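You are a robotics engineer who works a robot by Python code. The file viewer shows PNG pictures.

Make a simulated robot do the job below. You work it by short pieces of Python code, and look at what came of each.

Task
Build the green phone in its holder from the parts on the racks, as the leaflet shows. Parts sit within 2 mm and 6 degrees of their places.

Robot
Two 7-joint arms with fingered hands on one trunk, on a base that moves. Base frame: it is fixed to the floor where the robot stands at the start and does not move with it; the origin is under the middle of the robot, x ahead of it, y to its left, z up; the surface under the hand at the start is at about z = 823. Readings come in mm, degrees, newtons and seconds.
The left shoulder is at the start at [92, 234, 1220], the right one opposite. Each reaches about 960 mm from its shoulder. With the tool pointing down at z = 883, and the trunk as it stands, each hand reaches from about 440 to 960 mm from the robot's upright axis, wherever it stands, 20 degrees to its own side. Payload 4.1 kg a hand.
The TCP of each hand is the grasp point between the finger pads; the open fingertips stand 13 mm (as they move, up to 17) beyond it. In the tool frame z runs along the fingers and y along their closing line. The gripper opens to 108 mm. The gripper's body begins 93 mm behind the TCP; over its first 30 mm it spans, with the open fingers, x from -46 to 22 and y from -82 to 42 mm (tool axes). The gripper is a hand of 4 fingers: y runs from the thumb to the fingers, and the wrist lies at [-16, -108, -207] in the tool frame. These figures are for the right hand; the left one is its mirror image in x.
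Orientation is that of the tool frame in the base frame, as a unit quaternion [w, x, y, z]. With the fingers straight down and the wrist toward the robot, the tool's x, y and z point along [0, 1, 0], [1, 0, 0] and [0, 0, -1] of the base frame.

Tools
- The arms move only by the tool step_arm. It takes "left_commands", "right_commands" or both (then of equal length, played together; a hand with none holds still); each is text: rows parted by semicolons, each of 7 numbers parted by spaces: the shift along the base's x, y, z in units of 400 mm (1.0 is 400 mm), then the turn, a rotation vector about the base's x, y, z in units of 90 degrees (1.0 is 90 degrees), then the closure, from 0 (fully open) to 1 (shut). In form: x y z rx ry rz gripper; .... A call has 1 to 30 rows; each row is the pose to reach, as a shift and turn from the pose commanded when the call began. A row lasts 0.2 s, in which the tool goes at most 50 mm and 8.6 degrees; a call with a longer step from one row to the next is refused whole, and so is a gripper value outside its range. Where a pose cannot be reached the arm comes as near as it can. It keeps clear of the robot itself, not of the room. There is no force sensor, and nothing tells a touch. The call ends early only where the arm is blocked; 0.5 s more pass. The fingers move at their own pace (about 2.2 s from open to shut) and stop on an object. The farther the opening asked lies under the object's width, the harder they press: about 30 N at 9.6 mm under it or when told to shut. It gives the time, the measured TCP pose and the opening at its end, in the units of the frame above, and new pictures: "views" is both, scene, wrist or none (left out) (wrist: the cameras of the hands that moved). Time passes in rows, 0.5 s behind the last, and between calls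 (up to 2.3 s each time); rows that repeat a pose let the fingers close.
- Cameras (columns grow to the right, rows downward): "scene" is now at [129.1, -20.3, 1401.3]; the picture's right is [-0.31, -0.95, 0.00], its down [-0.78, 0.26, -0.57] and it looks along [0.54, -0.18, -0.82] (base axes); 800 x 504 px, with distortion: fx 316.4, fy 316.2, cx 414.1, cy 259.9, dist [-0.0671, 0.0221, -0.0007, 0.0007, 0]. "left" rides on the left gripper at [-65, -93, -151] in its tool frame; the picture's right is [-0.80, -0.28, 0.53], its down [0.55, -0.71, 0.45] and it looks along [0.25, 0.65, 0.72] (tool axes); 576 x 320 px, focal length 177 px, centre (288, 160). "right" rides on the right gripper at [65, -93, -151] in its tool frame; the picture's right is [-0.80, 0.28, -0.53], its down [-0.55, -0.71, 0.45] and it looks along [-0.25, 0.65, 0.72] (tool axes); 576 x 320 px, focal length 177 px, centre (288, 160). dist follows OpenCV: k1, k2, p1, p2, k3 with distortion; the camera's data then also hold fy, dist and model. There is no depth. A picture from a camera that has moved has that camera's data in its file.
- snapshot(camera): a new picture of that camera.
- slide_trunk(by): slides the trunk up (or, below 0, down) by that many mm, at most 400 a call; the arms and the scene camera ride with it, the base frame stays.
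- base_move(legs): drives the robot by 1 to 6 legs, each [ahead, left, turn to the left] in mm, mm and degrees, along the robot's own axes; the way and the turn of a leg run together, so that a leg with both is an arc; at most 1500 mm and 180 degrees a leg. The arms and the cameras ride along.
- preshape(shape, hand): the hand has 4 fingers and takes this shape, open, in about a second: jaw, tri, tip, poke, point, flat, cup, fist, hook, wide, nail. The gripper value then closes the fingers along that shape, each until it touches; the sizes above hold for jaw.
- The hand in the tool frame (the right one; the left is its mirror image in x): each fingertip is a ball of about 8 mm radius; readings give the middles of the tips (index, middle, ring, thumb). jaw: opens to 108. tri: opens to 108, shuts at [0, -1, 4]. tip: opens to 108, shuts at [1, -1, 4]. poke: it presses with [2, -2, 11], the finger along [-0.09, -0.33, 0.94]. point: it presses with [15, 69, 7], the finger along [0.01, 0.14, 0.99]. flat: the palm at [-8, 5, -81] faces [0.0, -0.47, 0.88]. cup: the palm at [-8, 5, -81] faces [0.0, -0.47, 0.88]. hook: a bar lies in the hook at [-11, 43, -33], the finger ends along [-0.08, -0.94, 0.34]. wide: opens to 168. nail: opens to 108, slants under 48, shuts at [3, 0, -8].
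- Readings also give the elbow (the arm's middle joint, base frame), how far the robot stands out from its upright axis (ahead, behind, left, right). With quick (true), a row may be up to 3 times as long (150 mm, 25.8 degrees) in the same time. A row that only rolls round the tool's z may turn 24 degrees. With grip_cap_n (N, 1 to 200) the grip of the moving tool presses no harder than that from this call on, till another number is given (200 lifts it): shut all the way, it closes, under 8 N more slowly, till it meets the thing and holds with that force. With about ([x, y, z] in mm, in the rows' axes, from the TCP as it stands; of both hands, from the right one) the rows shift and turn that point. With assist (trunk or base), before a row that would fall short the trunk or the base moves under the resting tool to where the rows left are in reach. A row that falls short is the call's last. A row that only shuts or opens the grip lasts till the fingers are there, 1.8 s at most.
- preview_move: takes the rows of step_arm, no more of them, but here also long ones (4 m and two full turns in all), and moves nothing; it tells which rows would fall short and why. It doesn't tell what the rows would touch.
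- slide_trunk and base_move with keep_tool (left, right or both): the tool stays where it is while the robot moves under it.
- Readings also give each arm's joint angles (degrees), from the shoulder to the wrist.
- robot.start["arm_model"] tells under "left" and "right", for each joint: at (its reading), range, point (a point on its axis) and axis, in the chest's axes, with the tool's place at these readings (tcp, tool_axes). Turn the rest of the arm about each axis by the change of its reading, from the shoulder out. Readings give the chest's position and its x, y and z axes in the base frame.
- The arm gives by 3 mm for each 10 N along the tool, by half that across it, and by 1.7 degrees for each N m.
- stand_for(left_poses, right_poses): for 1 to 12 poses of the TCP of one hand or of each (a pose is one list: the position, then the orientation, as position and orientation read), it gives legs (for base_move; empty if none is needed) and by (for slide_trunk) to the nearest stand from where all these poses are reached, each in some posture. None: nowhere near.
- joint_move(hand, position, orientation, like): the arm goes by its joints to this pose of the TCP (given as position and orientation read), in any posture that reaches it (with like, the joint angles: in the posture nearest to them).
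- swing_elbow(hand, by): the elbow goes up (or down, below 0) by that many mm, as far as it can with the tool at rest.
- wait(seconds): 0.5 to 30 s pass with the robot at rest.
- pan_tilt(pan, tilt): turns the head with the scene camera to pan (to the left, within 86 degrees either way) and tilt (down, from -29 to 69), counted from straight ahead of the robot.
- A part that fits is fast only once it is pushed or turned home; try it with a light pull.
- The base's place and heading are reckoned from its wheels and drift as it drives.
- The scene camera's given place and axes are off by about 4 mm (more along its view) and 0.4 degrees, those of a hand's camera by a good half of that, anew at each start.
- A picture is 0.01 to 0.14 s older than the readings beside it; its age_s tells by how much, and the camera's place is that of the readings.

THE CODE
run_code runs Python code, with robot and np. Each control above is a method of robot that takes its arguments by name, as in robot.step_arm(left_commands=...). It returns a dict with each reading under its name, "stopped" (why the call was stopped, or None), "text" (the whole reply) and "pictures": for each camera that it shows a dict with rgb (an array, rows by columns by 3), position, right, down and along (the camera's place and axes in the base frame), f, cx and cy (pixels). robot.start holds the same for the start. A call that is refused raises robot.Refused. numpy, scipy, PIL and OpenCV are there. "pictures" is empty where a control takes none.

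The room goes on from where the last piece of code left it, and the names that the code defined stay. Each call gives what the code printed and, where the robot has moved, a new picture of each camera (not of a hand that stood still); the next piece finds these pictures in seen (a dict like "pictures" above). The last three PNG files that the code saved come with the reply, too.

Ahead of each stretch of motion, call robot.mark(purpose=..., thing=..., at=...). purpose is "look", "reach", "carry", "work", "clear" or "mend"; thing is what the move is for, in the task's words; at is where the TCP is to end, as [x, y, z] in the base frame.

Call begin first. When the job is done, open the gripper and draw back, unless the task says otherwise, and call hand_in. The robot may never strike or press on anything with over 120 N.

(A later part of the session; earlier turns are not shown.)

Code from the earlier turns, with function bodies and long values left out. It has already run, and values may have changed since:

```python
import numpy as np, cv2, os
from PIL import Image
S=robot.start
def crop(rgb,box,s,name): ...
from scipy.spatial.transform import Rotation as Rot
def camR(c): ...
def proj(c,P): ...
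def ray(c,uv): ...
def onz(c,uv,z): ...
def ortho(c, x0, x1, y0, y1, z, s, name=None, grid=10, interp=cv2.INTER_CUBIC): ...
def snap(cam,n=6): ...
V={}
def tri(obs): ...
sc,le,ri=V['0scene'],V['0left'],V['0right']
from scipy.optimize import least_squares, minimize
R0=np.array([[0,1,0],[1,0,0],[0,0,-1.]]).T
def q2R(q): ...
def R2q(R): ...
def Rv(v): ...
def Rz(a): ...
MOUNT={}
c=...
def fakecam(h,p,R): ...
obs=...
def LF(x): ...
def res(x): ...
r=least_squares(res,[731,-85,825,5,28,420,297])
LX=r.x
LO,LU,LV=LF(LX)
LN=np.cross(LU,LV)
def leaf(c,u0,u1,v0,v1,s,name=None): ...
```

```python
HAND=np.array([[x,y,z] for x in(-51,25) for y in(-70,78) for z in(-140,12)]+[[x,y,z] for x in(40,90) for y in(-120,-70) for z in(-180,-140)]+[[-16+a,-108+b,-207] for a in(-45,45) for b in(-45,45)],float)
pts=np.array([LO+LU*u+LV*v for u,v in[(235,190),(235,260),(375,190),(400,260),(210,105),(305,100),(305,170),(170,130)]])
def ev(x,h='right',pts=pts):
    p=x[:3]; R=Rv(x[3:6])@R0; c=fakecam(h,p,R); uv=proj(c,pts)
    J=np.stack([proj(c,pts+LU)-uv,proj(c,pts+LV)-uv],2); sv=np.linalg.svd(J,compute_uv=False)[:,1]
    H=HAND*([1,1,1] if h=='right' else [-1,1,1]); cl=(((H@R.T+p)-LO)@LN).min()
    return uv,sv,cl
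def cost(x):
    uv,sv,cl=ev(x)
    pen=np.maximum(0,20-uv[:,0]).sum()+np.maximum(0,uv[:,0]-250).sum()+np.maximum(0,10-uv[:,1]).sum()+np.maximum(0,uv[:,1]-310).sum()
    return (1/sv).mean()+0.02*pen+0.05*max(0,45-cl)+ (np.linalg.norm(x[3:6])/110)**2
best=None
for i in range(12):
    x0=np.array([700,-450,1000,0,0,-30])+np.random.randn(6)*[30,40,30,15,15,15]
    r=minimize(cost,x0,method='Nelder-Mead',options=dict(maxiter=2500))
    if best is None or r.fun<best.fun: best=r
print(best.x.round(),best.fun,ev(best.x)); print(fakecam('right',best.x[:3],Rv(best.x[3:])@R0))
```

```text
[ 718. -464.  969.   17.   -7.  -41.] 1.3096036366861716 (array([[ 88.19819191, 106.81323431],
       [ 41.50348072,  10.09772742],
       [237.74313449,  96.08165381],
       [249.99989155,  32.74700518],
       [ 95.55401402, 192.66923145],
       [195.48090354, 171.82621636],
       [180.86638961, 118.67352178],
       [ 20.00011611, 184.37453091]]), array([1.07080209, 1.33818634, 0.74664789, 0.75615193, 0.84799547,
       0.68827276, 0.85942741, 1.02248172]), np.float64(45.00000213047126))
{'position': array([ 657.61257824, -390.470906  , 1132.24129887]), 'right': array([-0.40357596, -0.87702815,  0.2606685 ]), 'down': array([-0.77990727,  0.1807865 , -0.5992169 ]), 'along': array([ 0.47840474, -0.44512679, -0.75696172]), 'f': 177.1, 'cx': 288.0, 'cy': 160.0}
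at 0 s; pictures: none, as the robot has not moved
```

```python
from scipy.spatial.transform import Slerp
CMD={h:dict(p=np.array(S[h+'_position'],float),R=R0.copy(),g=0.0) for h in['left','right']}
LAST=dict(S); LOG=[]
def upd(r):
    for k,v in r.items():
        if k not in('pictures',): LAST[k]=v
def pose(h): return np.array(LAST[h+'_position'],float),q2R(LAST[h+'_orientation'])
def ang(Ra,Rb): return np.degrees(Rot.from_matrix(Rb@Ra.T).magnitude())
def path(h,wps,v=40.,w=7.,n=None,ease=True,rnd=0.):
    # wps: list of (p,R,g[,v]); None keeps the previous value. returns list of (p,R,g)
    cur=(CMD[h]['p'],CMD[h]['R'],CMD[h]['g']); K=[cur]; T=[0.]
    for wp in wps:
        p=K[-1][0] if wp[0] is None else np.array(wp[0],float); R=K[-1][1] if wp[1] is None else wp[1]; g=K[-1][2] if wp[2] is None else wp[2]
        vv=wp[3] if len(wp)>3 else v
        T.append(T[-1]+max(np.linalg.norm(p-K[-1][0])/vv,ang(K[-1][1],R)/w,1e-3)); K.append((p,R,g))
    T=np.array(T); sl=Slerp(T,Rot.from_matrix([k[1] for k in K]))
    tot=T[-1]; N=int(np.ceil(tot+(1.5 if ease and tot>2 else 0)))
    N=max(N,1)
    if n: N=max(N,n)
    wts=np.ones(N)
    if ease and N>3: wts[0]=.55; wts[-1]=.35; wts[-2]=.75
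    ts=np.minimum(np.cumsum(wts)/wts.sum()*tot,tot)
    P=np.array([k[0] for k in K]); G=[k[2] for k in K]
    def pos(t): return np.array([np.interp(t,T,P[:,i]) for i in range(3)])
    out=[]
    for t in ts:
        d=min(rnd,t,tot-t); p=np.mean([pos(t+e*d) for e in np.linspace(-1,1,9)],0)
        out.append((p,sl(t).as_matrix(),float(np.interp(t,T,G))))
    return out
def rows(h,L):
    s=[]
    for p,R,g in L:
        d=(p-CMD[h]['p'])/400; rv=Rot.from_matrix(R@CMD[h]['R'].T).as_rotvec()/(np.pi/2)
        s.append(' '.join('%.6f'%x for x in [*d,*rv,min(1,max(0,g))]))
    return '; '.join(s)
def report(r,hs=('left','right')):
    if r.get('stopped'): print('STOPPED',r['stopped'])
    for h in hs:
        p,R=pose(h); print(h,'p',p,'err',np.round(p-CMD[h]['p'],1),'rot err',np.round(np.degrees(Rot.from_matrix(R@CMD[h]['R'].T).as_rotvec()),2),'open',LAST[h+'_opening'],'tips',LAST[h+'_fingertips'],'\n   q',LAST[h+'_joint angles'],'elbow',LAST[h+'_elbow'])
    print('t',LAST['clock'],'chest',LAST['chest position'],'base',LAST['robot x, y, heading'])
def run(left=None,right=None,**kw):
    D={h:L for h,L in(('left',left),('right',right)) if L}
    n=max(len(L) for L in D.values()); D={h:L+[L[-1]]*(n-len(L)) for h,L in D.items()}
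    for i in range(0,n,30):
        a={h+'_commands':rows(h,L[i:i+30]) for h,L in D.items()}
        r=robot.step_arm(**a,**kw); upd(r); LOG.append(r['text'])
        for h,L in D.items():
            p,R,g=L[i:i+30][-1]; CMD[h]=dict(p=p.copy(),R=R.copy(),g=g)
        if r['stopped']:
            print(r['text']); break
    report(r,list(D)); return r
def prev(left=None,right=None):
    a={h+'_commands':rows(h,L) for h,L in(('left',left),('right',right)) if L}
    r=robot.preview_move(**a); print(r['text']); return r
Lr=path('right',[([718,-464,969],Rv([17,-7,-41])@R0,0)])
prev(right=Lr)
Ll=path('left',[([600,-40,930],Rz(5)@R0,0)])
prev(left=Ll)
for h,ps in dict(left=[[505,-75,845],[505,-140,845],[500,80,845],[595,90,845],[640,-135,845]],right=[[475,-50,845],[505,-200,845],[480,-395,835],[640,-290,835],[640,-45,845]]).items():
    print(h,robot.stand_for(**{h+'_poses':[list(p)+R2q(R0) for p in ps]})['text'])
```

```text
every row is in reach
right fingertips at the last pose, as now bent (base frame): [[768.0, -498.0, 969.0], [757.0, -512.0, 963.0], [745.0, -526.0, 961.0], [666.0, -429.0, 965.0]]
every row is in reach
left fingertips at the last pose, as now bent (base frame): [[659.0, -44.0, 927.0], [657.0, -26.0, 927.0], [657.0, -7.0, 931.0], [536.0, -39.0, 929.0]]
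left legs: []
by: 0.0
right legs: []
by: 0.0
at 0 s; pictures: scene
```

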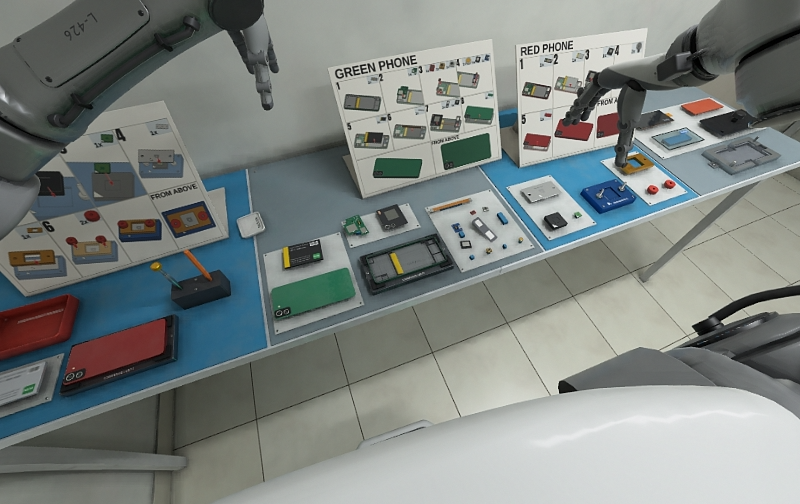

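```python
robot.mark(purpose='look',thing='leaflet of the green phone',at=[718,-464,969])
Lr=path('right',[([718,-464,969],Rv([17,-7,-41])@R0,0)],v=32)
Ll=path('left',[([610,-35,925],Rz(5)@R0,0)],n=len(Lr))
r=run(left=Ll,right=Lr)
def look(tag,cams=('left','right','scene'),n=8):
    for cam in cams:
        c=snap(cam,n); c['st']={k:LAST[k] for k in LAST if k not in('text','arm_model','pictures')}; V[tag+cam]=c
look('1')
print([V['1'+k]['sd'] for k in('left','right','scene')])
leaf(V['1right'],100,410,85,275,5,'a.png');
```

```text
left p [607.1 -37.4 926.4] err [-2.9 -2.4  1.4] rot err [-0.39 -0.26 -0.06] open 107.6 tips [[-9.3, 59.9, 4.3], [9.9, 60.7, 4.5], [28.5, 62.3, 0.3], [7.3, -61.1, 2.0]] 
   q [65.5, 25.3, -71.4, 112.3, 32.3, -100.4, 96.0] elbow [442.9, 305.6, 1079.8]
right p [ 716.3 -464.6  969.4] err [-1.7 -0.6  0.4] rot err [-0.14  0.23  0.13] open 107.5 tips [[9.6, 60.9, 4.0], [-10.7, 61.8, 4.0], [-28.4, 61.8, -0.5], [-7.5, -60.9, 1.4]] 
   q [35.8, 67.7, -33.5, 102.3, 41.4, -71.0, 85.7] elbow [255.1, -564.7, 1104.7]
t 4.4 chest [10.3, 0.9, 1203.3] base [-3.6, 2.1, -0.1]
[5.465687274932861, 4.90222692489624, 0.6902801394462585]
at 4 s; pictures: scene, right, left, a.png
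```

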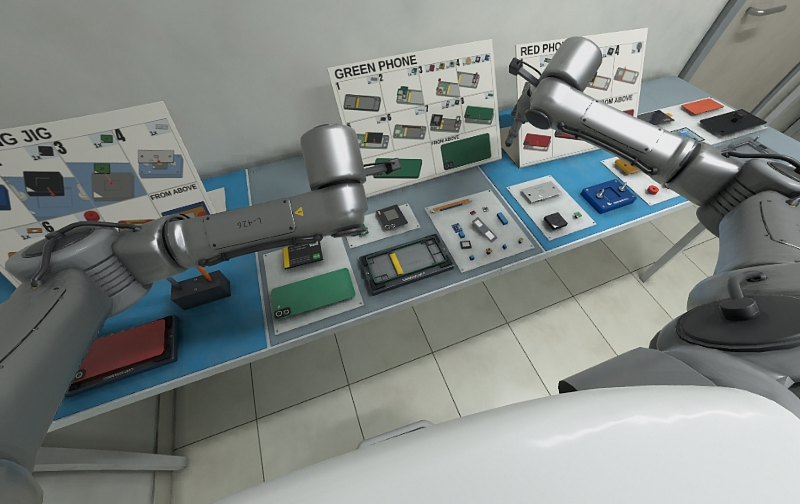

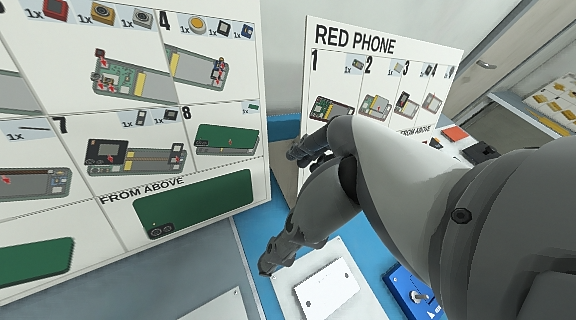

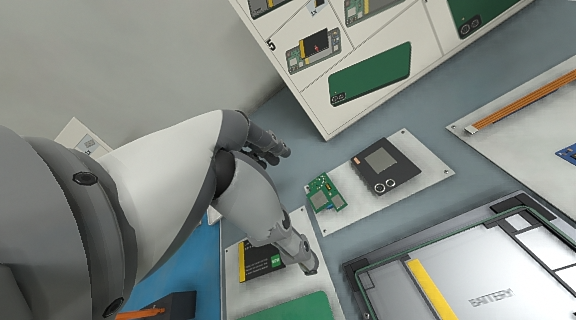

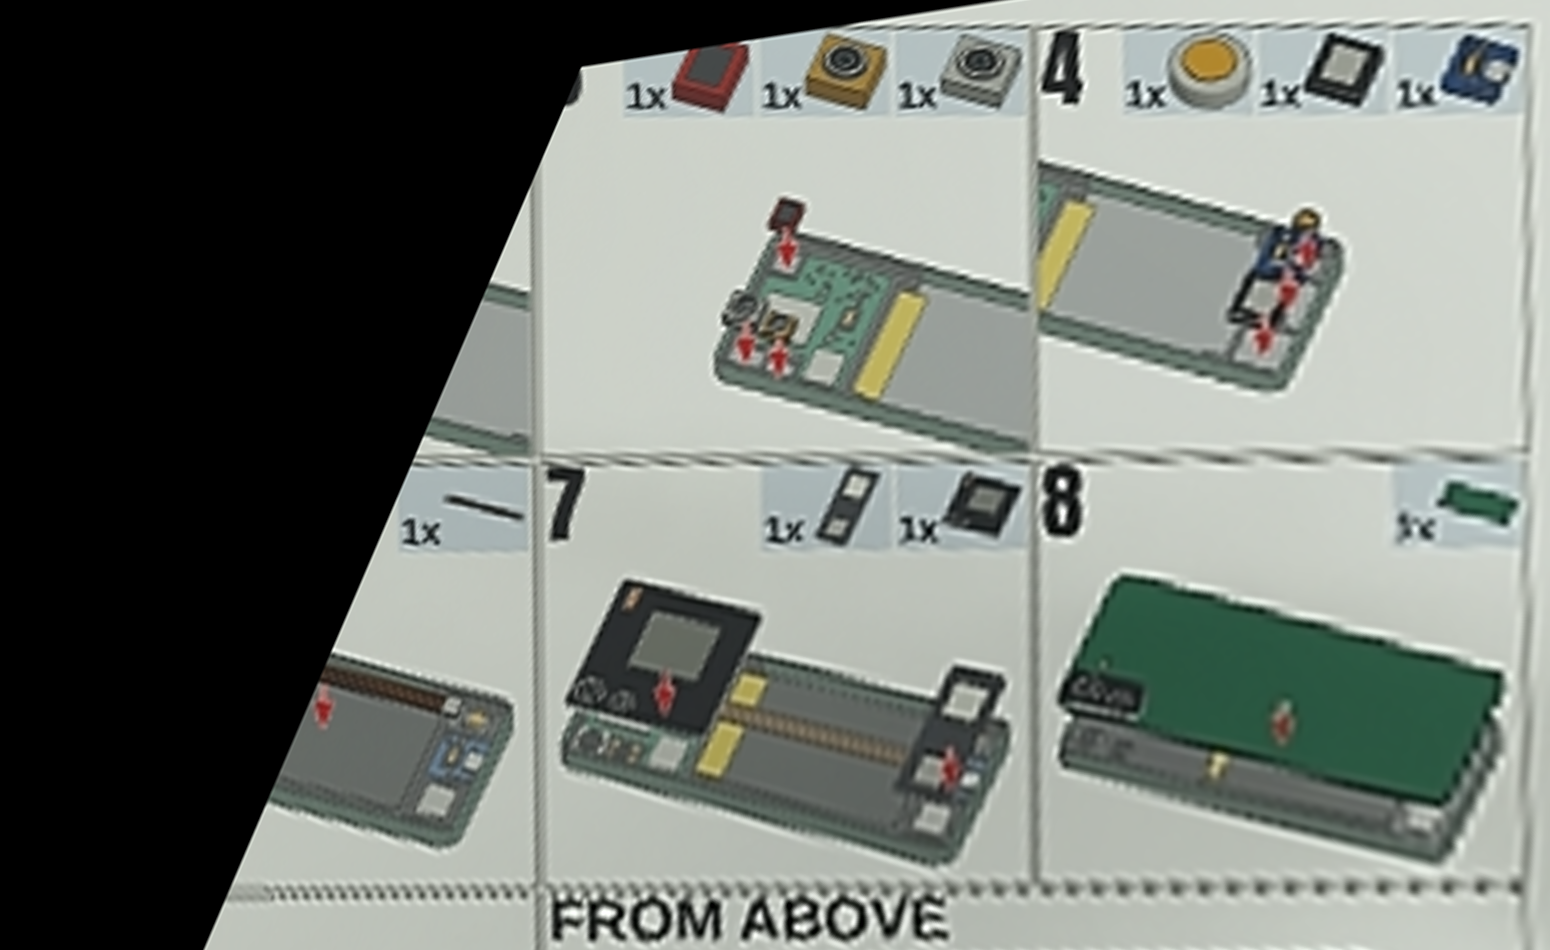

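```python
leaf(V['1right'],245,315,100,185,14,'a.png');
ortho(V['1left'],440,700,-300,20,835,4.5,'b.png',20)
leaf(V['1left'],0,260,70,200,6,'c.png');
```

```text
at 4 s; pictures: a.png, b.png, c.png
```

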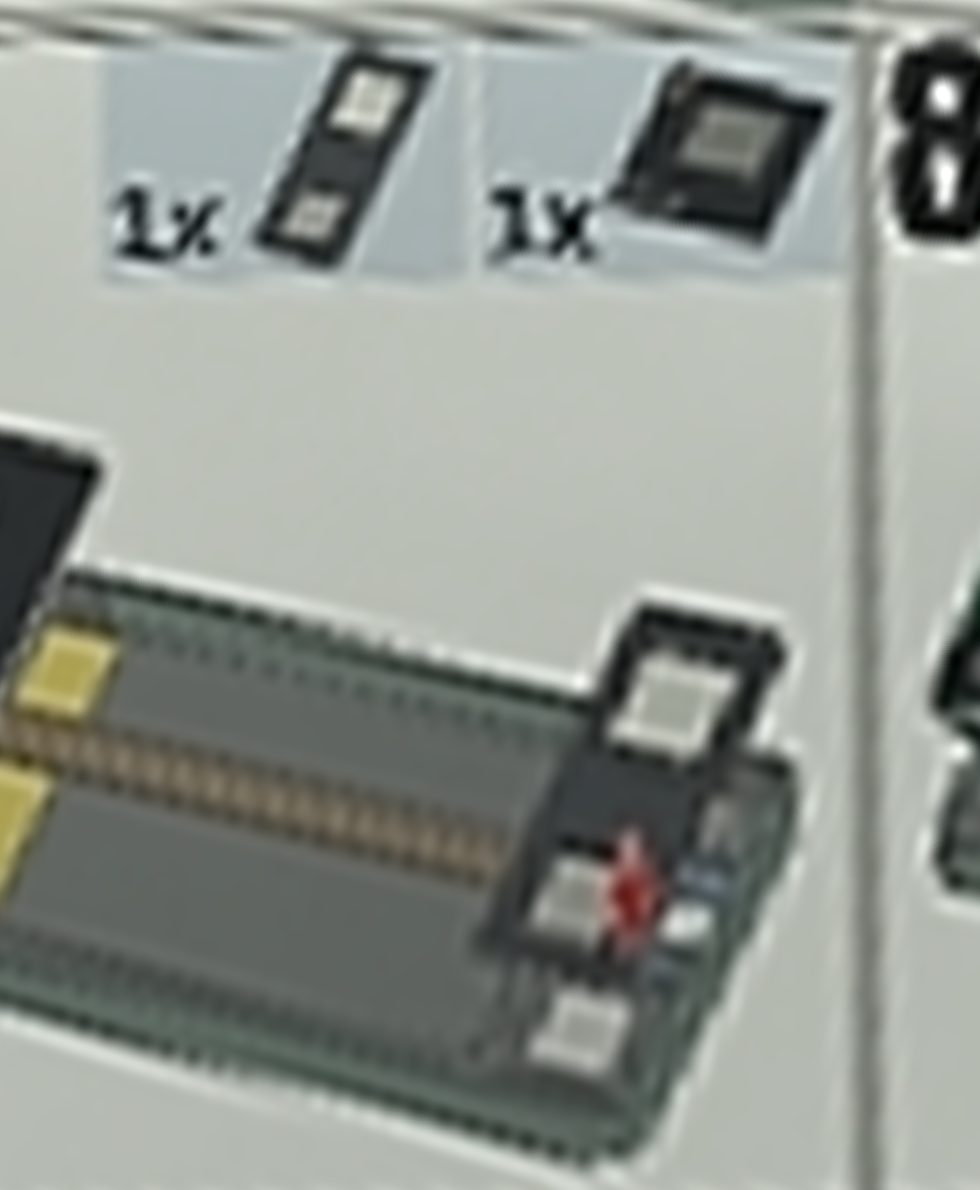

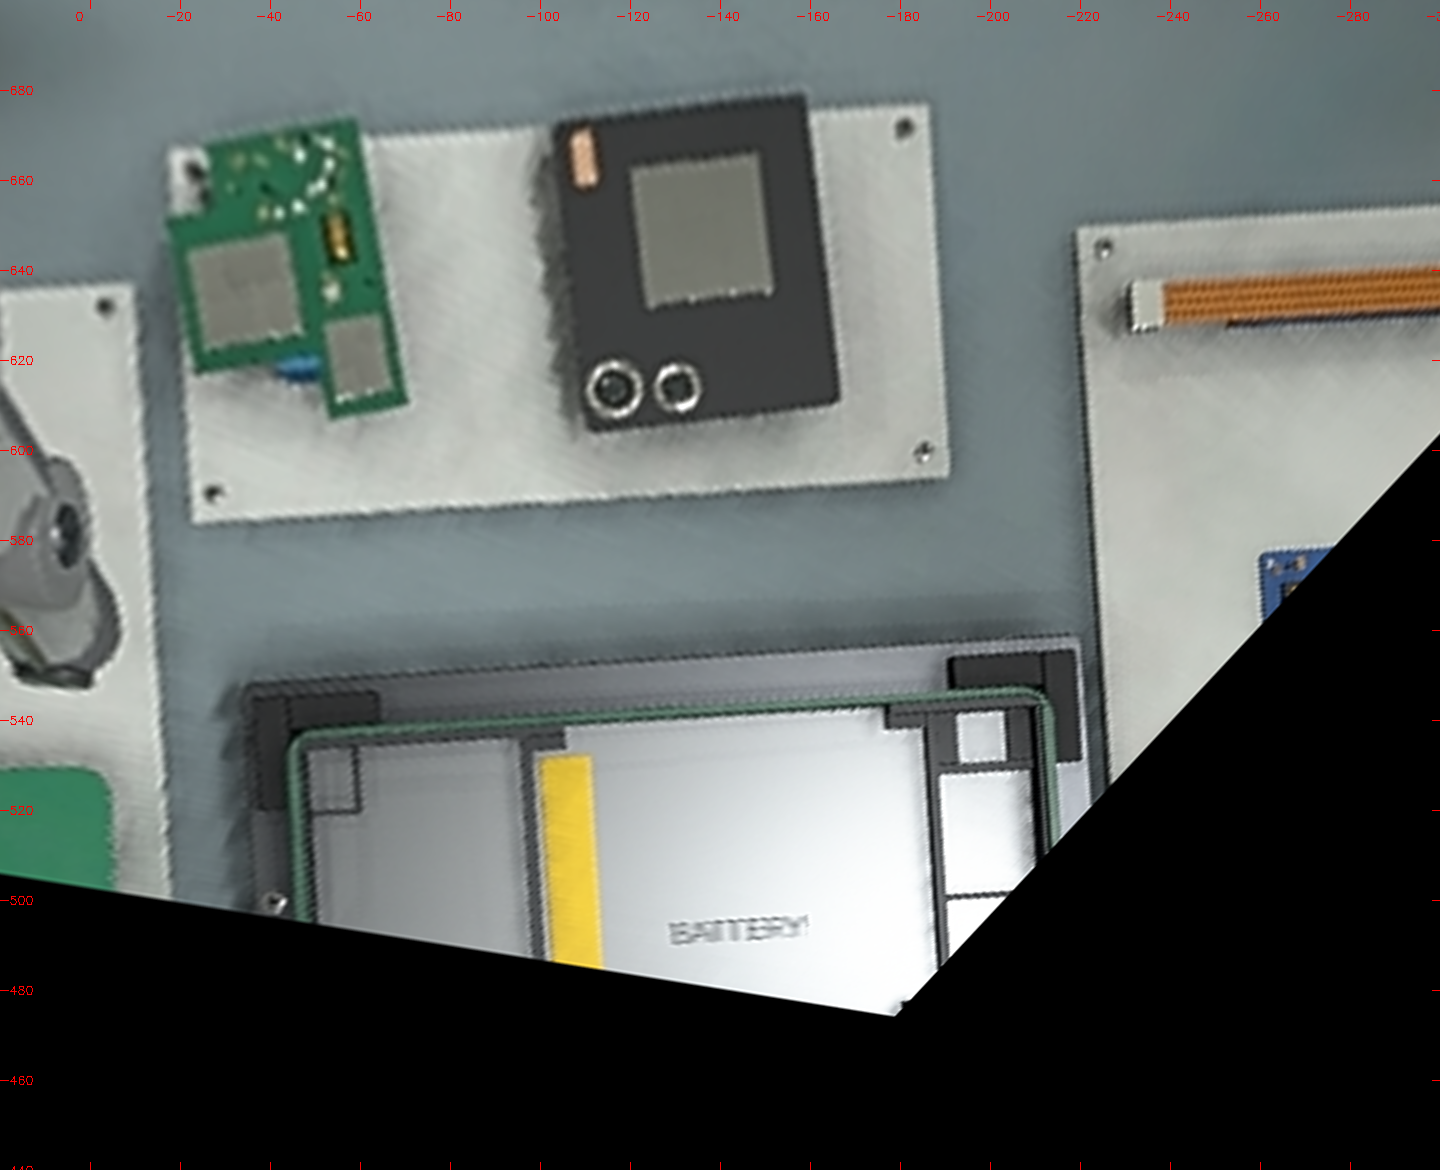

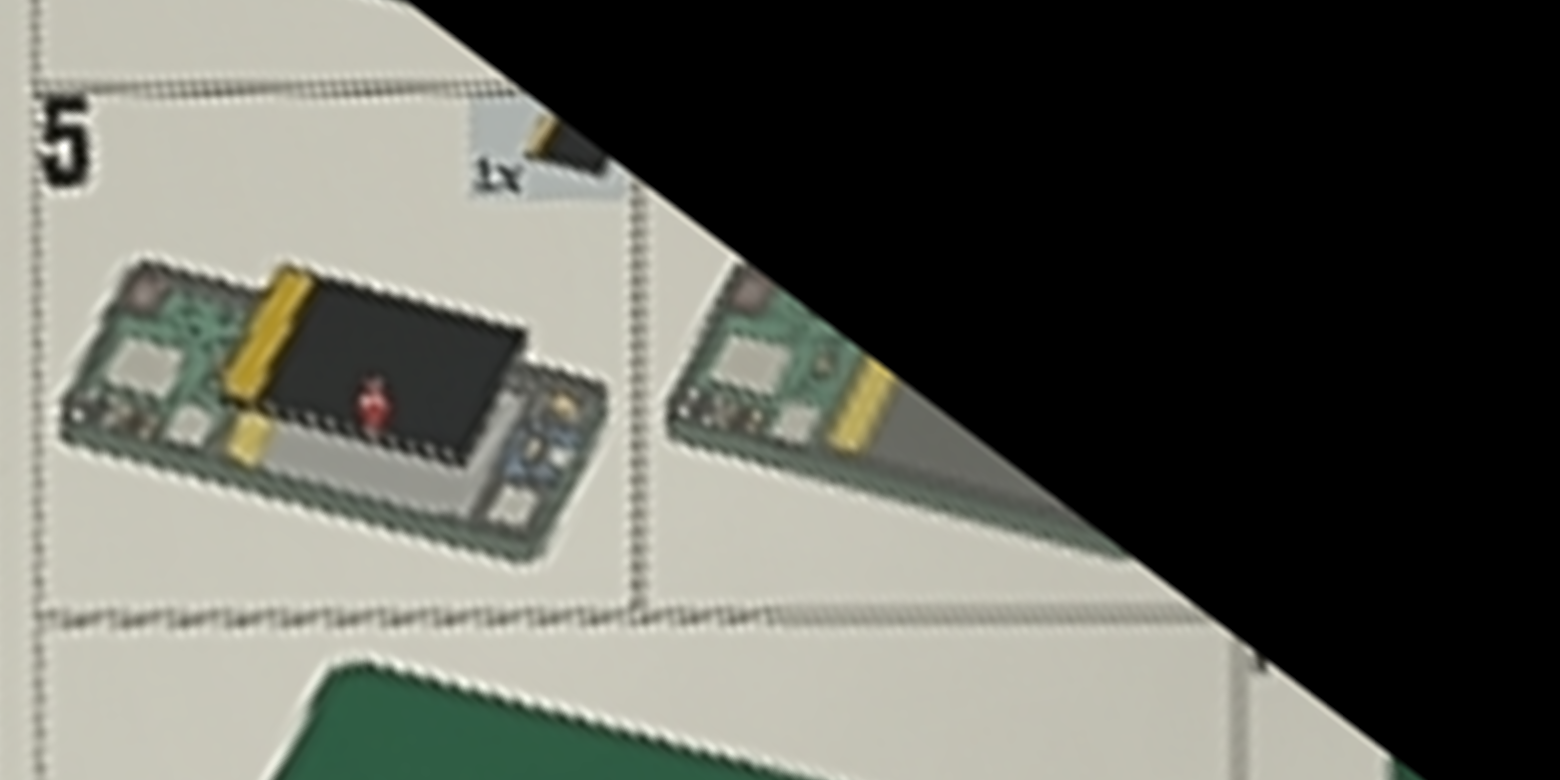

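```python
robot.mark(purpose='reach',thing='small parts on the right rack',at=[560,-375,890])
Lr=path('right',[([560,-375,890],Rz(3)@R0,0)],v=30)
r=run(right=Lr)
look('2',('right','scene'))
ortho(V['2right'],440,670,-430,-150,828,5.5,'a.png',20);
```

```text
right p [ 558.9 -376.   891.6] err [-1.1 -1.   1.6] rot err [0.16 0.17 0.08] open 107.5 tips [[9.6, 60.9, 4.0], [-10.7, 61.8, 4.0], [-28.4, 61.8, -0.5], [-7.5, -60.9, 1.4]] 
   q [22.0, 80.0, -41.8, 128.3, 37.9, -57.1, 61.3] elbow [171.9, -607.2, 1138.8]
t 6.7 chest [8.1, 0.9, 1201.2] base [-3.6, 2.1, -0.1]
at 7 s; pictures: scene, right, a.png
```

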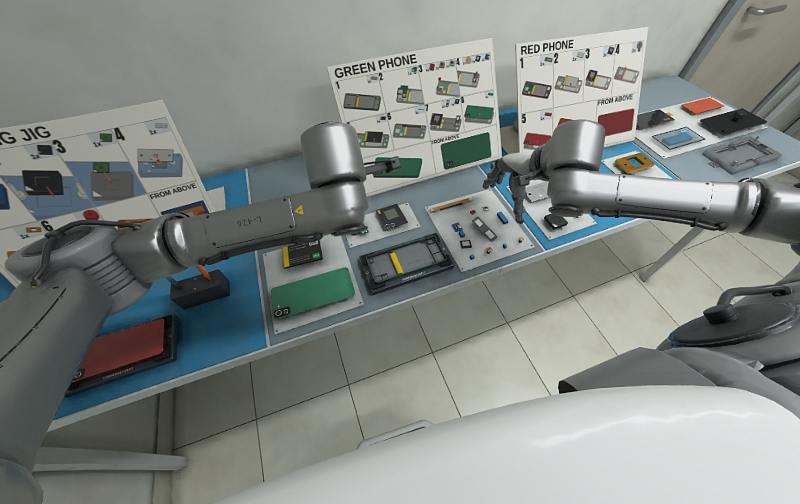

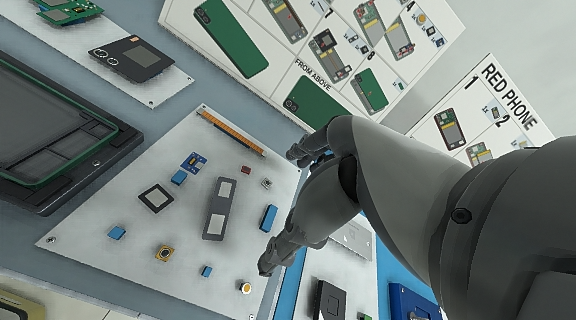

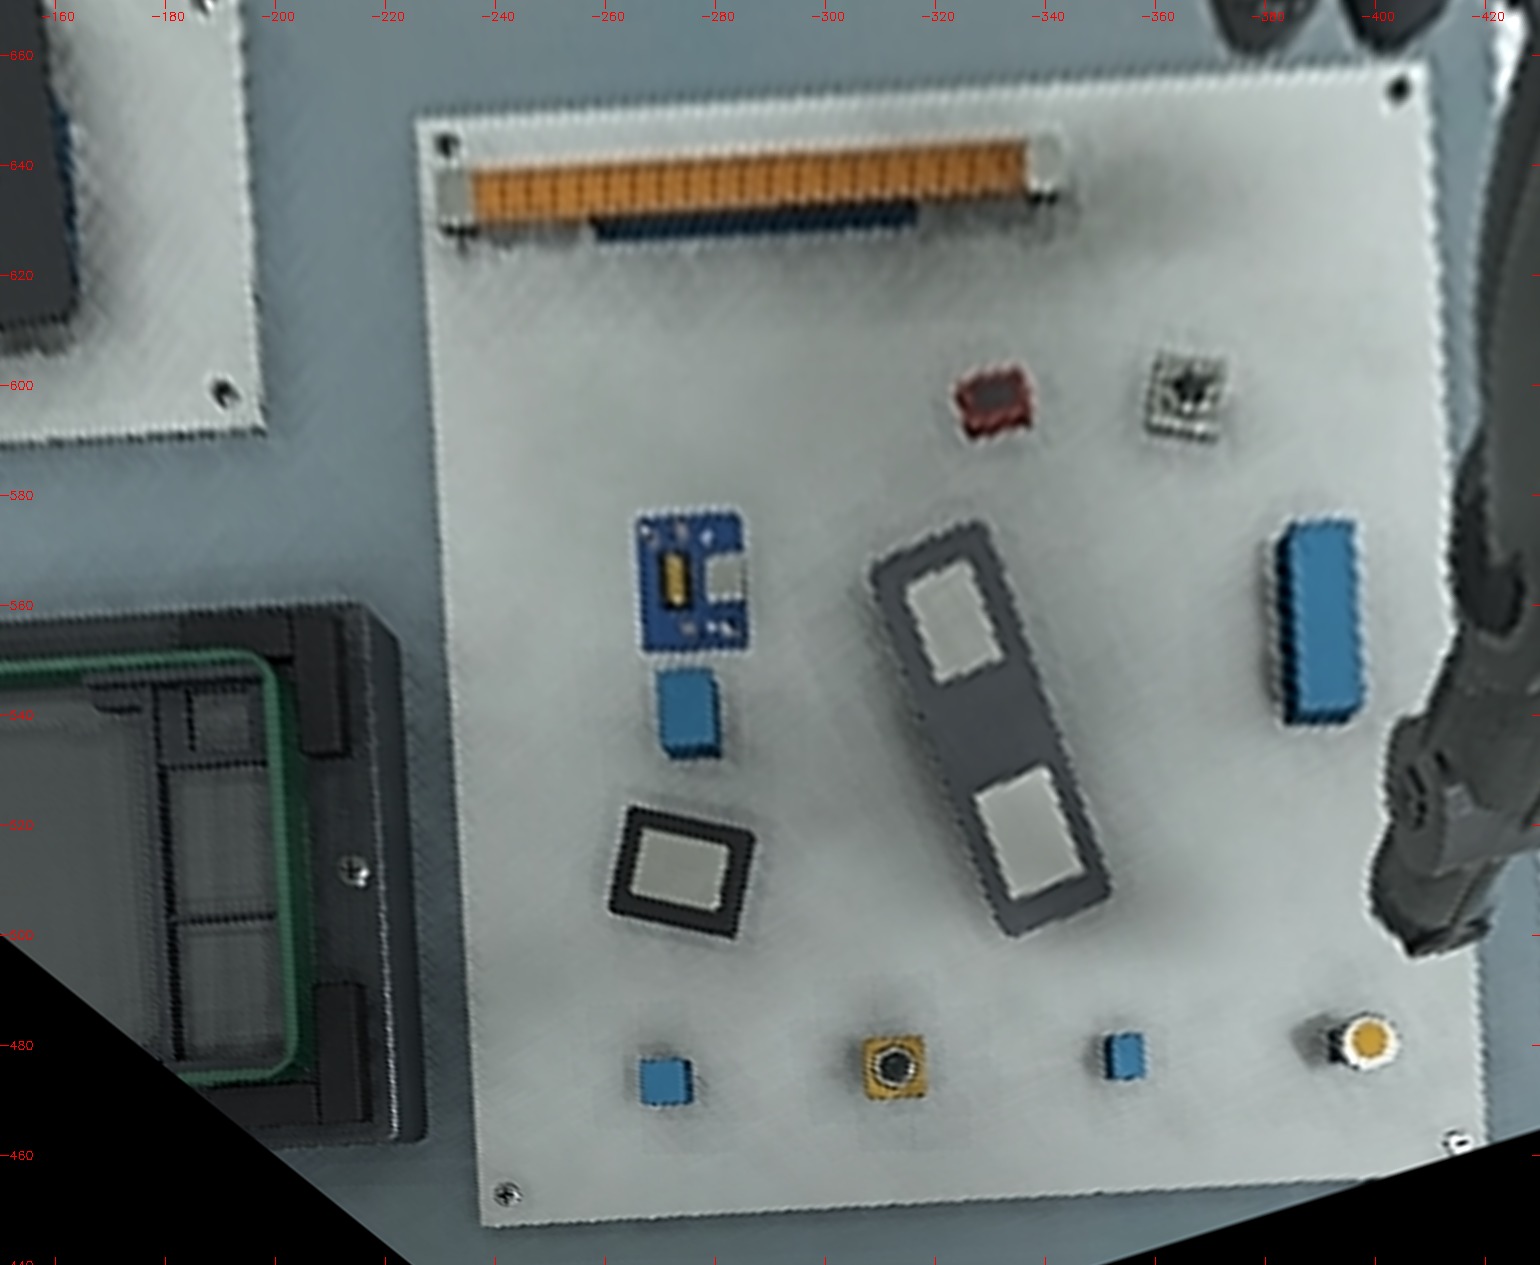

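```python
from scipy.ndimage import map_coordinates, gaussian_filter1d
for k,c in V.items():
    if 'st' not in c: c['st']=dict(S)
    if c['cam']!='scene':
        h=c['cam']; R=q2R(c['st'][h+'_orientation']); p=np.array(c['st'][h+'_position'])
        print(k,np.round(R.T@(c['position']-p),2),np.round(np.degrees(Rot.from_matrix((camR(c)@R)@MOUNT[h][1].T).as_rotvec()),2))
PAR={}; SIG={}; PRI={}
def addp(n,v,s):
    PAR[n]=np.array(v,float); PRI[n]=np.array(v,float); SIG[n]=np.ones(len(v))*np.array(s,float)
addp('m_left',[0]*6,[2,2,2,.25,.25,.25]); addp('m_right',[0]*6,[2,2,2,.25,.25,.25]); addp('m_scene',[0]*6,[4,4,6,.4,.4,.4])
addp('f_left',[0,0,0],[.002,.05,.05]); addp('f_right',[0,0,0],[.002,.05,.05]); addp('f_scene',[0,0,0],[.003,.5,.5])
def cam(k,P=None):
    P=P or PAR; c=V[k]; h=c['cam']
    if 'v_'+k not in PAR: addp('v_'+k,[0]*6,[.4,.4,.4,.12,.12,.12])
    if 'R_' not in c: c['R_']=camR(c)
    m=P['m_'+h]+P['v_'+k]; R=c['R_']
    R2=Rv(m[3:])@R; f=P['f_'+h]; o=0.5 if h!='scene' else 0.
    d=dict(position=c['position']+R.T@m[:3],R_=R2,right=R2[0],down=R2[1],along=R2[2],f=c['f']*(1+f[0]),fy=c.get('fy',c['f'])*(1+f[0]),cx=c['cx']-o+f[1],cy=c['cy']-o+f[2],rgb=c['rgb'],dist=c.get('dist'))
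    return d
_camR=camR
def camR(c): return c['R_'] if 'R_' in c else _camR(c)
def chan(k,ch):
    c=V[k]
    if 'ch_'+ch not in c:
        a=c['avg']; r,g,b=a[...,0],a[...,1],a[...,2]
        c['ch_'+ch]=dict(L=.3*r+.59*g+.11*b,R=r,G=g,B=b,g=g-(r+b)/2,y=(r+g)/2-b,r=r-(g+b)/2,b=b-r)[ch]
    return c['ch_'+ch]
OBJ={}
def T(o,pts):  # o=[x,y,z,yaw,(tilt x,tilt y)]
    R=Rz(o[3]) if len(o)==4 else Rz(o[3])@Rv([o[4],o[5],0])
    return np.array(pts,float)@R.T+o[:3]
def rect(cx,cy,a,b,z=0,cut=0):
    p=np.array([[cx+a/2,cy-b/2,z],[cx+a/2,cy+b/2,z],[cx-a/2,cy+b/2,z],[cx-a/2,cy-b/2,z]]); return poly(p,cut)
def poly(p,cut=0):
    p=np.array(p,float); A=p; B=np.roll(p,-1,0); d=(B-A)/np.linalg.norm(B-A,axis=1)[:,None]
    return np.stack([A+d*cut,B-d*cut],1)
def TS(o,S_): return T(o,S_.reshape(-1,3)).reshape(-1,2,3)
# OBJ[name]=(fn(P)->segments[n,2,3], list of (channel,polarity) per segment)
def mkrack(n,v):
    addp(n,v[:4],[20,20,4,5]); addp(n+'d',v[4:],20)
    OBJ[n]=(lambda P:TS(P[n],rect(0,0,*P[n+'d'],0,3)),[('R',1)]*4)
mkrack('rC',[553,-323,825,3,202,183]); mkrack('rB',[633,-105,825,3,86,173]); mkrack('rA',[535,80,825,3,205,178])
HM={'right':np.array([[255,280],[256,250],[285,210],[303,175],[284,160],[286,140],[330,112],[365,114],[470,165],[576,140],[576,320],[425,320],[420,280],[365,212],[325,250],[290,272],[270,282]])}
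HM['left']=HM['right']*[-1,1]+[576,0]
MASK={}
def mask(k):
    c=V[k]; m=np.ones(c['rgb'].shape[:2],np.uint8)
    if k in MASK:
        for p in MASK[k]: cv2.fillPoly(m,[np.array(p,np.int32)],0)
    elif c['cam']!='scene': cv2.fillPoly(m,[HM[c['cam']].astype(np.int32)],0)
    m[:3]=0;m[-3:]=0;m[:,:3]=0;m[:,-3:]=0
    return m
def measure(k,n,rad=2.5,chunk=7,thr=4,skip=()):
    c=cam(k); fn,pol=OBJ[n]; Sg=fn(PAR); m=mask(k); out=[]; H,W=m.shape
    for i,(A,B) in enumerate(Sg):
        if pol[i] is None or i in skip: continue
        if ((np.array([A,B])-c['position'])@c['along']).max()<30: continue
        ts=np.linspace(0,1,400); X=A+ts[:,None]*(B-A); uv=proj(c,X)
        ok=((X-c['position'])@c['along']>30)&(uv[:,0]>3)&(uv[:,0]<W-4)&(uv[:,1]>3)&(uv[:,1]<H-4)
        if ok.sum()<5: continue
        ts=ts[ok]; uv=uv[ok]; s=np.r_[0,np.cumsum(np.linalg.norm(np.diff(uv,axis=0),axis=1))]
        if s[-1]<1.5: continue
        nc=max(1,int(round(s[-1]/chunk))); ins=np.cross([0,0,1.],B-A); ins/=np.linalg.norm(ins)+1e-9
        img=chan(k,pol[i][0]); offs=np.arange(-rad-1,rad+1.01,.125)
        for j in range(nc):
            ss=np.linspace(j,j+1,9)*s[-1]/nc; tt=np.interp(ss,s,ts); q=proj(c,A+tt[:,None]*(B-A))
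            if not m[q[:,1].round().astype(int),q[:,0].round().astype(int)].all(): continue
            d=q[-1]-q[0]; d/=np.linalg.norm(d); nn=np.array([-d[1],d[0]])
            if (proj(c,A+tt[4]*(B-A)+ins)[0]-q[4])@nn<0: nn=-nn
            g=q[:,None,:]+offs[None,:,None]*nn
            pr=map_coordinates(img,[g[...,1],g[...,0]],order=1,mode='nearest').mean(0)
            if abs(pol[i][1])==2: gr=(gaussian_filter1d(pr,3)-gaussian_filter1d(pr,10))*np.sign(pol[i][1])*2
            else: gr=gaussian_filter1d(pr,3.5,order=1)*8*pol[i][1]
            if pol[i][1]==0: gr=np.abs(gaussian_filter1d(pr,3.5,order=1)*8)
            a=8+np.argmax(gr[8:-8])
            if gr[a]<thr or a in(8,len(gr)-9): continue
            den=gr[a-1]-2*gr[a]+gr[a+1]; o=offs[a]+(.125*.5*(gr[a-1]-gr[a+1])/den if den<0 else 0)
            out.append((i,tt[4],*(q[4]+o*nn),*nn,gr[a]))
    return np.array(out).reshape(-1,7)
MEAS={}; PTS=[]   # PTS: (view, fn(P)->xyz, uv, sigma)
def resid(P,keys,pts=(),sig=.3):
    cs={};ss={};r=[]
    for (k,n) in keys:
        M=MEAS[k,n]
        if not len(M): continue
        if k not in cs: cs[k]=cam(k,P)
        if n not in ss: ss[n]=OBJ[n][0](P)
        Sg=ss[n][M[:,0].astype(int)]; X=Sg[:,0]+M[:,1:2]*(Sg[:,1]-Sg[:,0])
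        r.append(((proj(cs[k],X)-M[:,2:4])*M[:,4:6]).sum(1)/sig)
    for k,fn,uv,s in pts:
        if k not in cs: cs[k]=cam(k,P)
        r.append((proj(cs[k],fn(P))[0]-uv)/s)
    return np.concatenate(r) if r else np.zeros(0)
def solve(free,keys,pts=(),it=6,show=True):
    for k in set([k for k,n in keys]+[p[0] for p in pts]): cam(k)
    ix=np.cumsum([0]+[len(PAR[n]) for n in free]); x=np.concatenate([PAR[n] for n in free]); x0=np.concatenate([PRI[n] for n in free]); sg=np.concatenate([SIG[n] for n in free])
    def un(x):
        P=dict(PAR)
        for i,n in enumerate(free): P[n]=x[ix[i]:ix[i+1]]
        return P
    for t in range(it):
        r=resid(un(x),keys,pts)
        if t in(0,2):
            J=np.stack([(resid(un(x+np.eye(len(x))[i]*1e-3),keys,pts)-r)/1e-3 for i in range(len(x))],1)
        w=1/(1+(r/(2 if t>1 else 6))**2); H=(J*w[:,None]).T@J+np.diag(1/sg**2)
        x=x-np.linalg.solve(H,J.T@(w*r)+(x-x0)/sg**2)
    PAR.update({n:v.copy() for n,v in un(x).items()}); sd=np.sqrt(np.diag(np.linalg.inv(H)))
    if show:
        r=resid(PAR,keys,pts); print('n',len(r),'med px',round(np.median(np.abs(r))*.3,3),'out',(np.abs(r)>3).mean().round(2))
        for i,n in enumerate(free): print(' ',n,np.round(PAR[n],2),'+-',np.round(sd[ix[i]:ix[i+1]],2))
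def fit(free,keys,rads=(3,2,1.5),pts=(),show=True,**kw):
    for j,rad in enumerate(rads):
        for k,n in keys: MEAS[k,n]=measure(k,n,rad,**kw)
        solve(free,keys,pts,show=show and j==len(rads)-1)
def draw(k,names=(),box=None,s=4,name=None,pts=(),meas=True,gam=1.):
    c=cam(k); H,W=c['rgb'].shape[:2]; x0,y0,x1,y1=box or (0,0,W,H)
    im=cv2.resize(np.ascontiguousarray(c['rgb'][y0:y1,x0:x1]),None,fx=s,fy=s,interpolation=cv2.INTER_CUBIC)
    if gam!=1: im=(255*(im/255.)**gam).astype(np.uint8)
    f=lambda uv:((uv-[x0,y0]+.5)*s-.5)
    for n in names:
        for A,B in OBJ[n][0](PAR):
            X=A+np.linspace(0,1,12)[:,None]*(B-A); X=X[(X-c['position'])@c['along']>30]
            if len(X)>1: cv2.polylines(im,[(f(proj(c,X))*16).astype(np.int32)],False,(255,0,255),1,cv2.LINE_AA,4)
        if meas and (k,n) in MEAS:
            for q in f(MEAS[k,n][:,2:4]): cv2.circle(im,tuple(int(v) for v in q.round()),2,(255,255,0),-1)
    for p in pts:
        cv2.drawMarker(im,tuple(int(v) for v in f(proj(c,p))[0].round()),(255,0,0),cv2.MARKER_CROSS,9,1)
    st=10 if s>=6 else (20 if s>=3 else 50)
    for u in range((x0//st+1)*st,x1,st): cv2.putText(im,str(u),(int((u-x0+.5)*s)-12,18),0,.4,(255,60,60),1); cv2.line(im,(int((u-x0+.5)*s),0),(int((u-x0+.5)*s),6),(255,60,60),1)
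    for v in range((y0//st+1)*st,y1,st): cv2.putText(im,str(v),(8,int((v-y0+.5)*s)+4),0,.4,(255,60,60),1); cv2.line(im,(0,int((v-y0+.5)*s)),(6,int((v-y0+.5)*s)),(255,60,60),1)
    if name: Image.fromarray(im).save(name)
    return im
def cat(ims,name,ax=1):
    m=max(i.shape[1-ax] for i in ims); o=[np.pad(i,((0,(m-i.shape[0]) if ax==1 else 4),(0,(m-i.shape[1]) if ax==0 else 4),(0,0))) for i in ims]
    im=np.concatenate(o,ax)
    if name: Image.fromarray(im).save(name)
    return im
MASK['1scene']=MASK['2scene']=[[(0,200),(370,120),(370,240),(0,300)],[(480,150),(800,100),(800,260),(510,228)]]
views=['0scene','0left','0right','1left','2right']
keys=[(k,n) for k in views for n in('rA','rB','rC')]
for k in views: cam(k)
fit(['rA','rAd','rB','rBd','rC','rCd','m_left','m_right','m_scene']+['v_'+k for k in views],keys,rads=(4,3,2))
draw('2right',['rA','rB','rC'],(0,0,320,320),4,'a.png'); draw('1left',['rA','rB','rC'],(200,60,576,320),4,'b.png');
```

```text
0left [ -64.46  -93.71 -152.62] [0. 0. 0.]
0right [  65.01  -93.31 -151.38] [0. 0. 0.]
1left [ -62.42  -91.03 -150.61] [ 0.    0.18 -0.01]
1right [  64.3   -92.33 -151.23] [-0.   -0.07 -0.07]
2right [  64.5   -93.1  -148.46] [-0.1  -0.18 -0.15]
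n 549 med px 0.047 out 0.02
  rA [533.07  78.25 823.18   3.27] +- [1.58 1.52 1.32 0.17]
  rAd [205.87 180.56] +- [0.59 0.45]
  rB [ 633.61 -104.55  823.46    3.31] +- [1.48 1.48 1.29 0.16]
  rBd [ 85.98 175.15] +- [0.2  0.37]
  rC [ 554.56 -324.36  823.9     3.29] +- [1.46 1.45 1.28 0.16]
  rCd [208.12 189.89] +- [0.45 0.42]
  m_left [ 0.19  1.28  1.31 -0.16  0.08 -0.11] +- [1.39 1.38 1.3  0.14 0.13 0.13]
  m_right [ 1.79 -1.12 -2.02  0.01  0.07  0.04] +- [1.39 1.39 1.34 0.12 0.12 0.14]
  m_scene [-0.13  1.57 -0.92 -0.13 -0.12  0.03] +- [2.1  2.01 1.72 0.17 0.17 0.17]
  v_0scene [-0.    0.02 -0.   -0.01 -0.01  0.  ] +- [0.4  0.4  0.4  0.12 0.12 0.12]
  v_0left [-0.21 -0.    0.19 -0.03  0.2  -0.  ] +- [0.38 0.38 0.38 0.09 0.09 0.08]
  v_0right [-0.02 -0.12  0.21 -0.03 -0.07 -0.03] +- [0.37 0.37 0.37 0.09 0.09 0.08]
  v_1left [ 0.21  0.05 -0.14 -0.   -0.18 -0.02] +- [0.37 0.38 0.37 0.09 0.09 0.09]
  v_2right [ 0.09  0.08 -0.29  0.03  0.09  0.04] +- [0.36 0.36 0.36 0.09 0.09 0.08]
at 7 s; pictures: a.png, b.png
```

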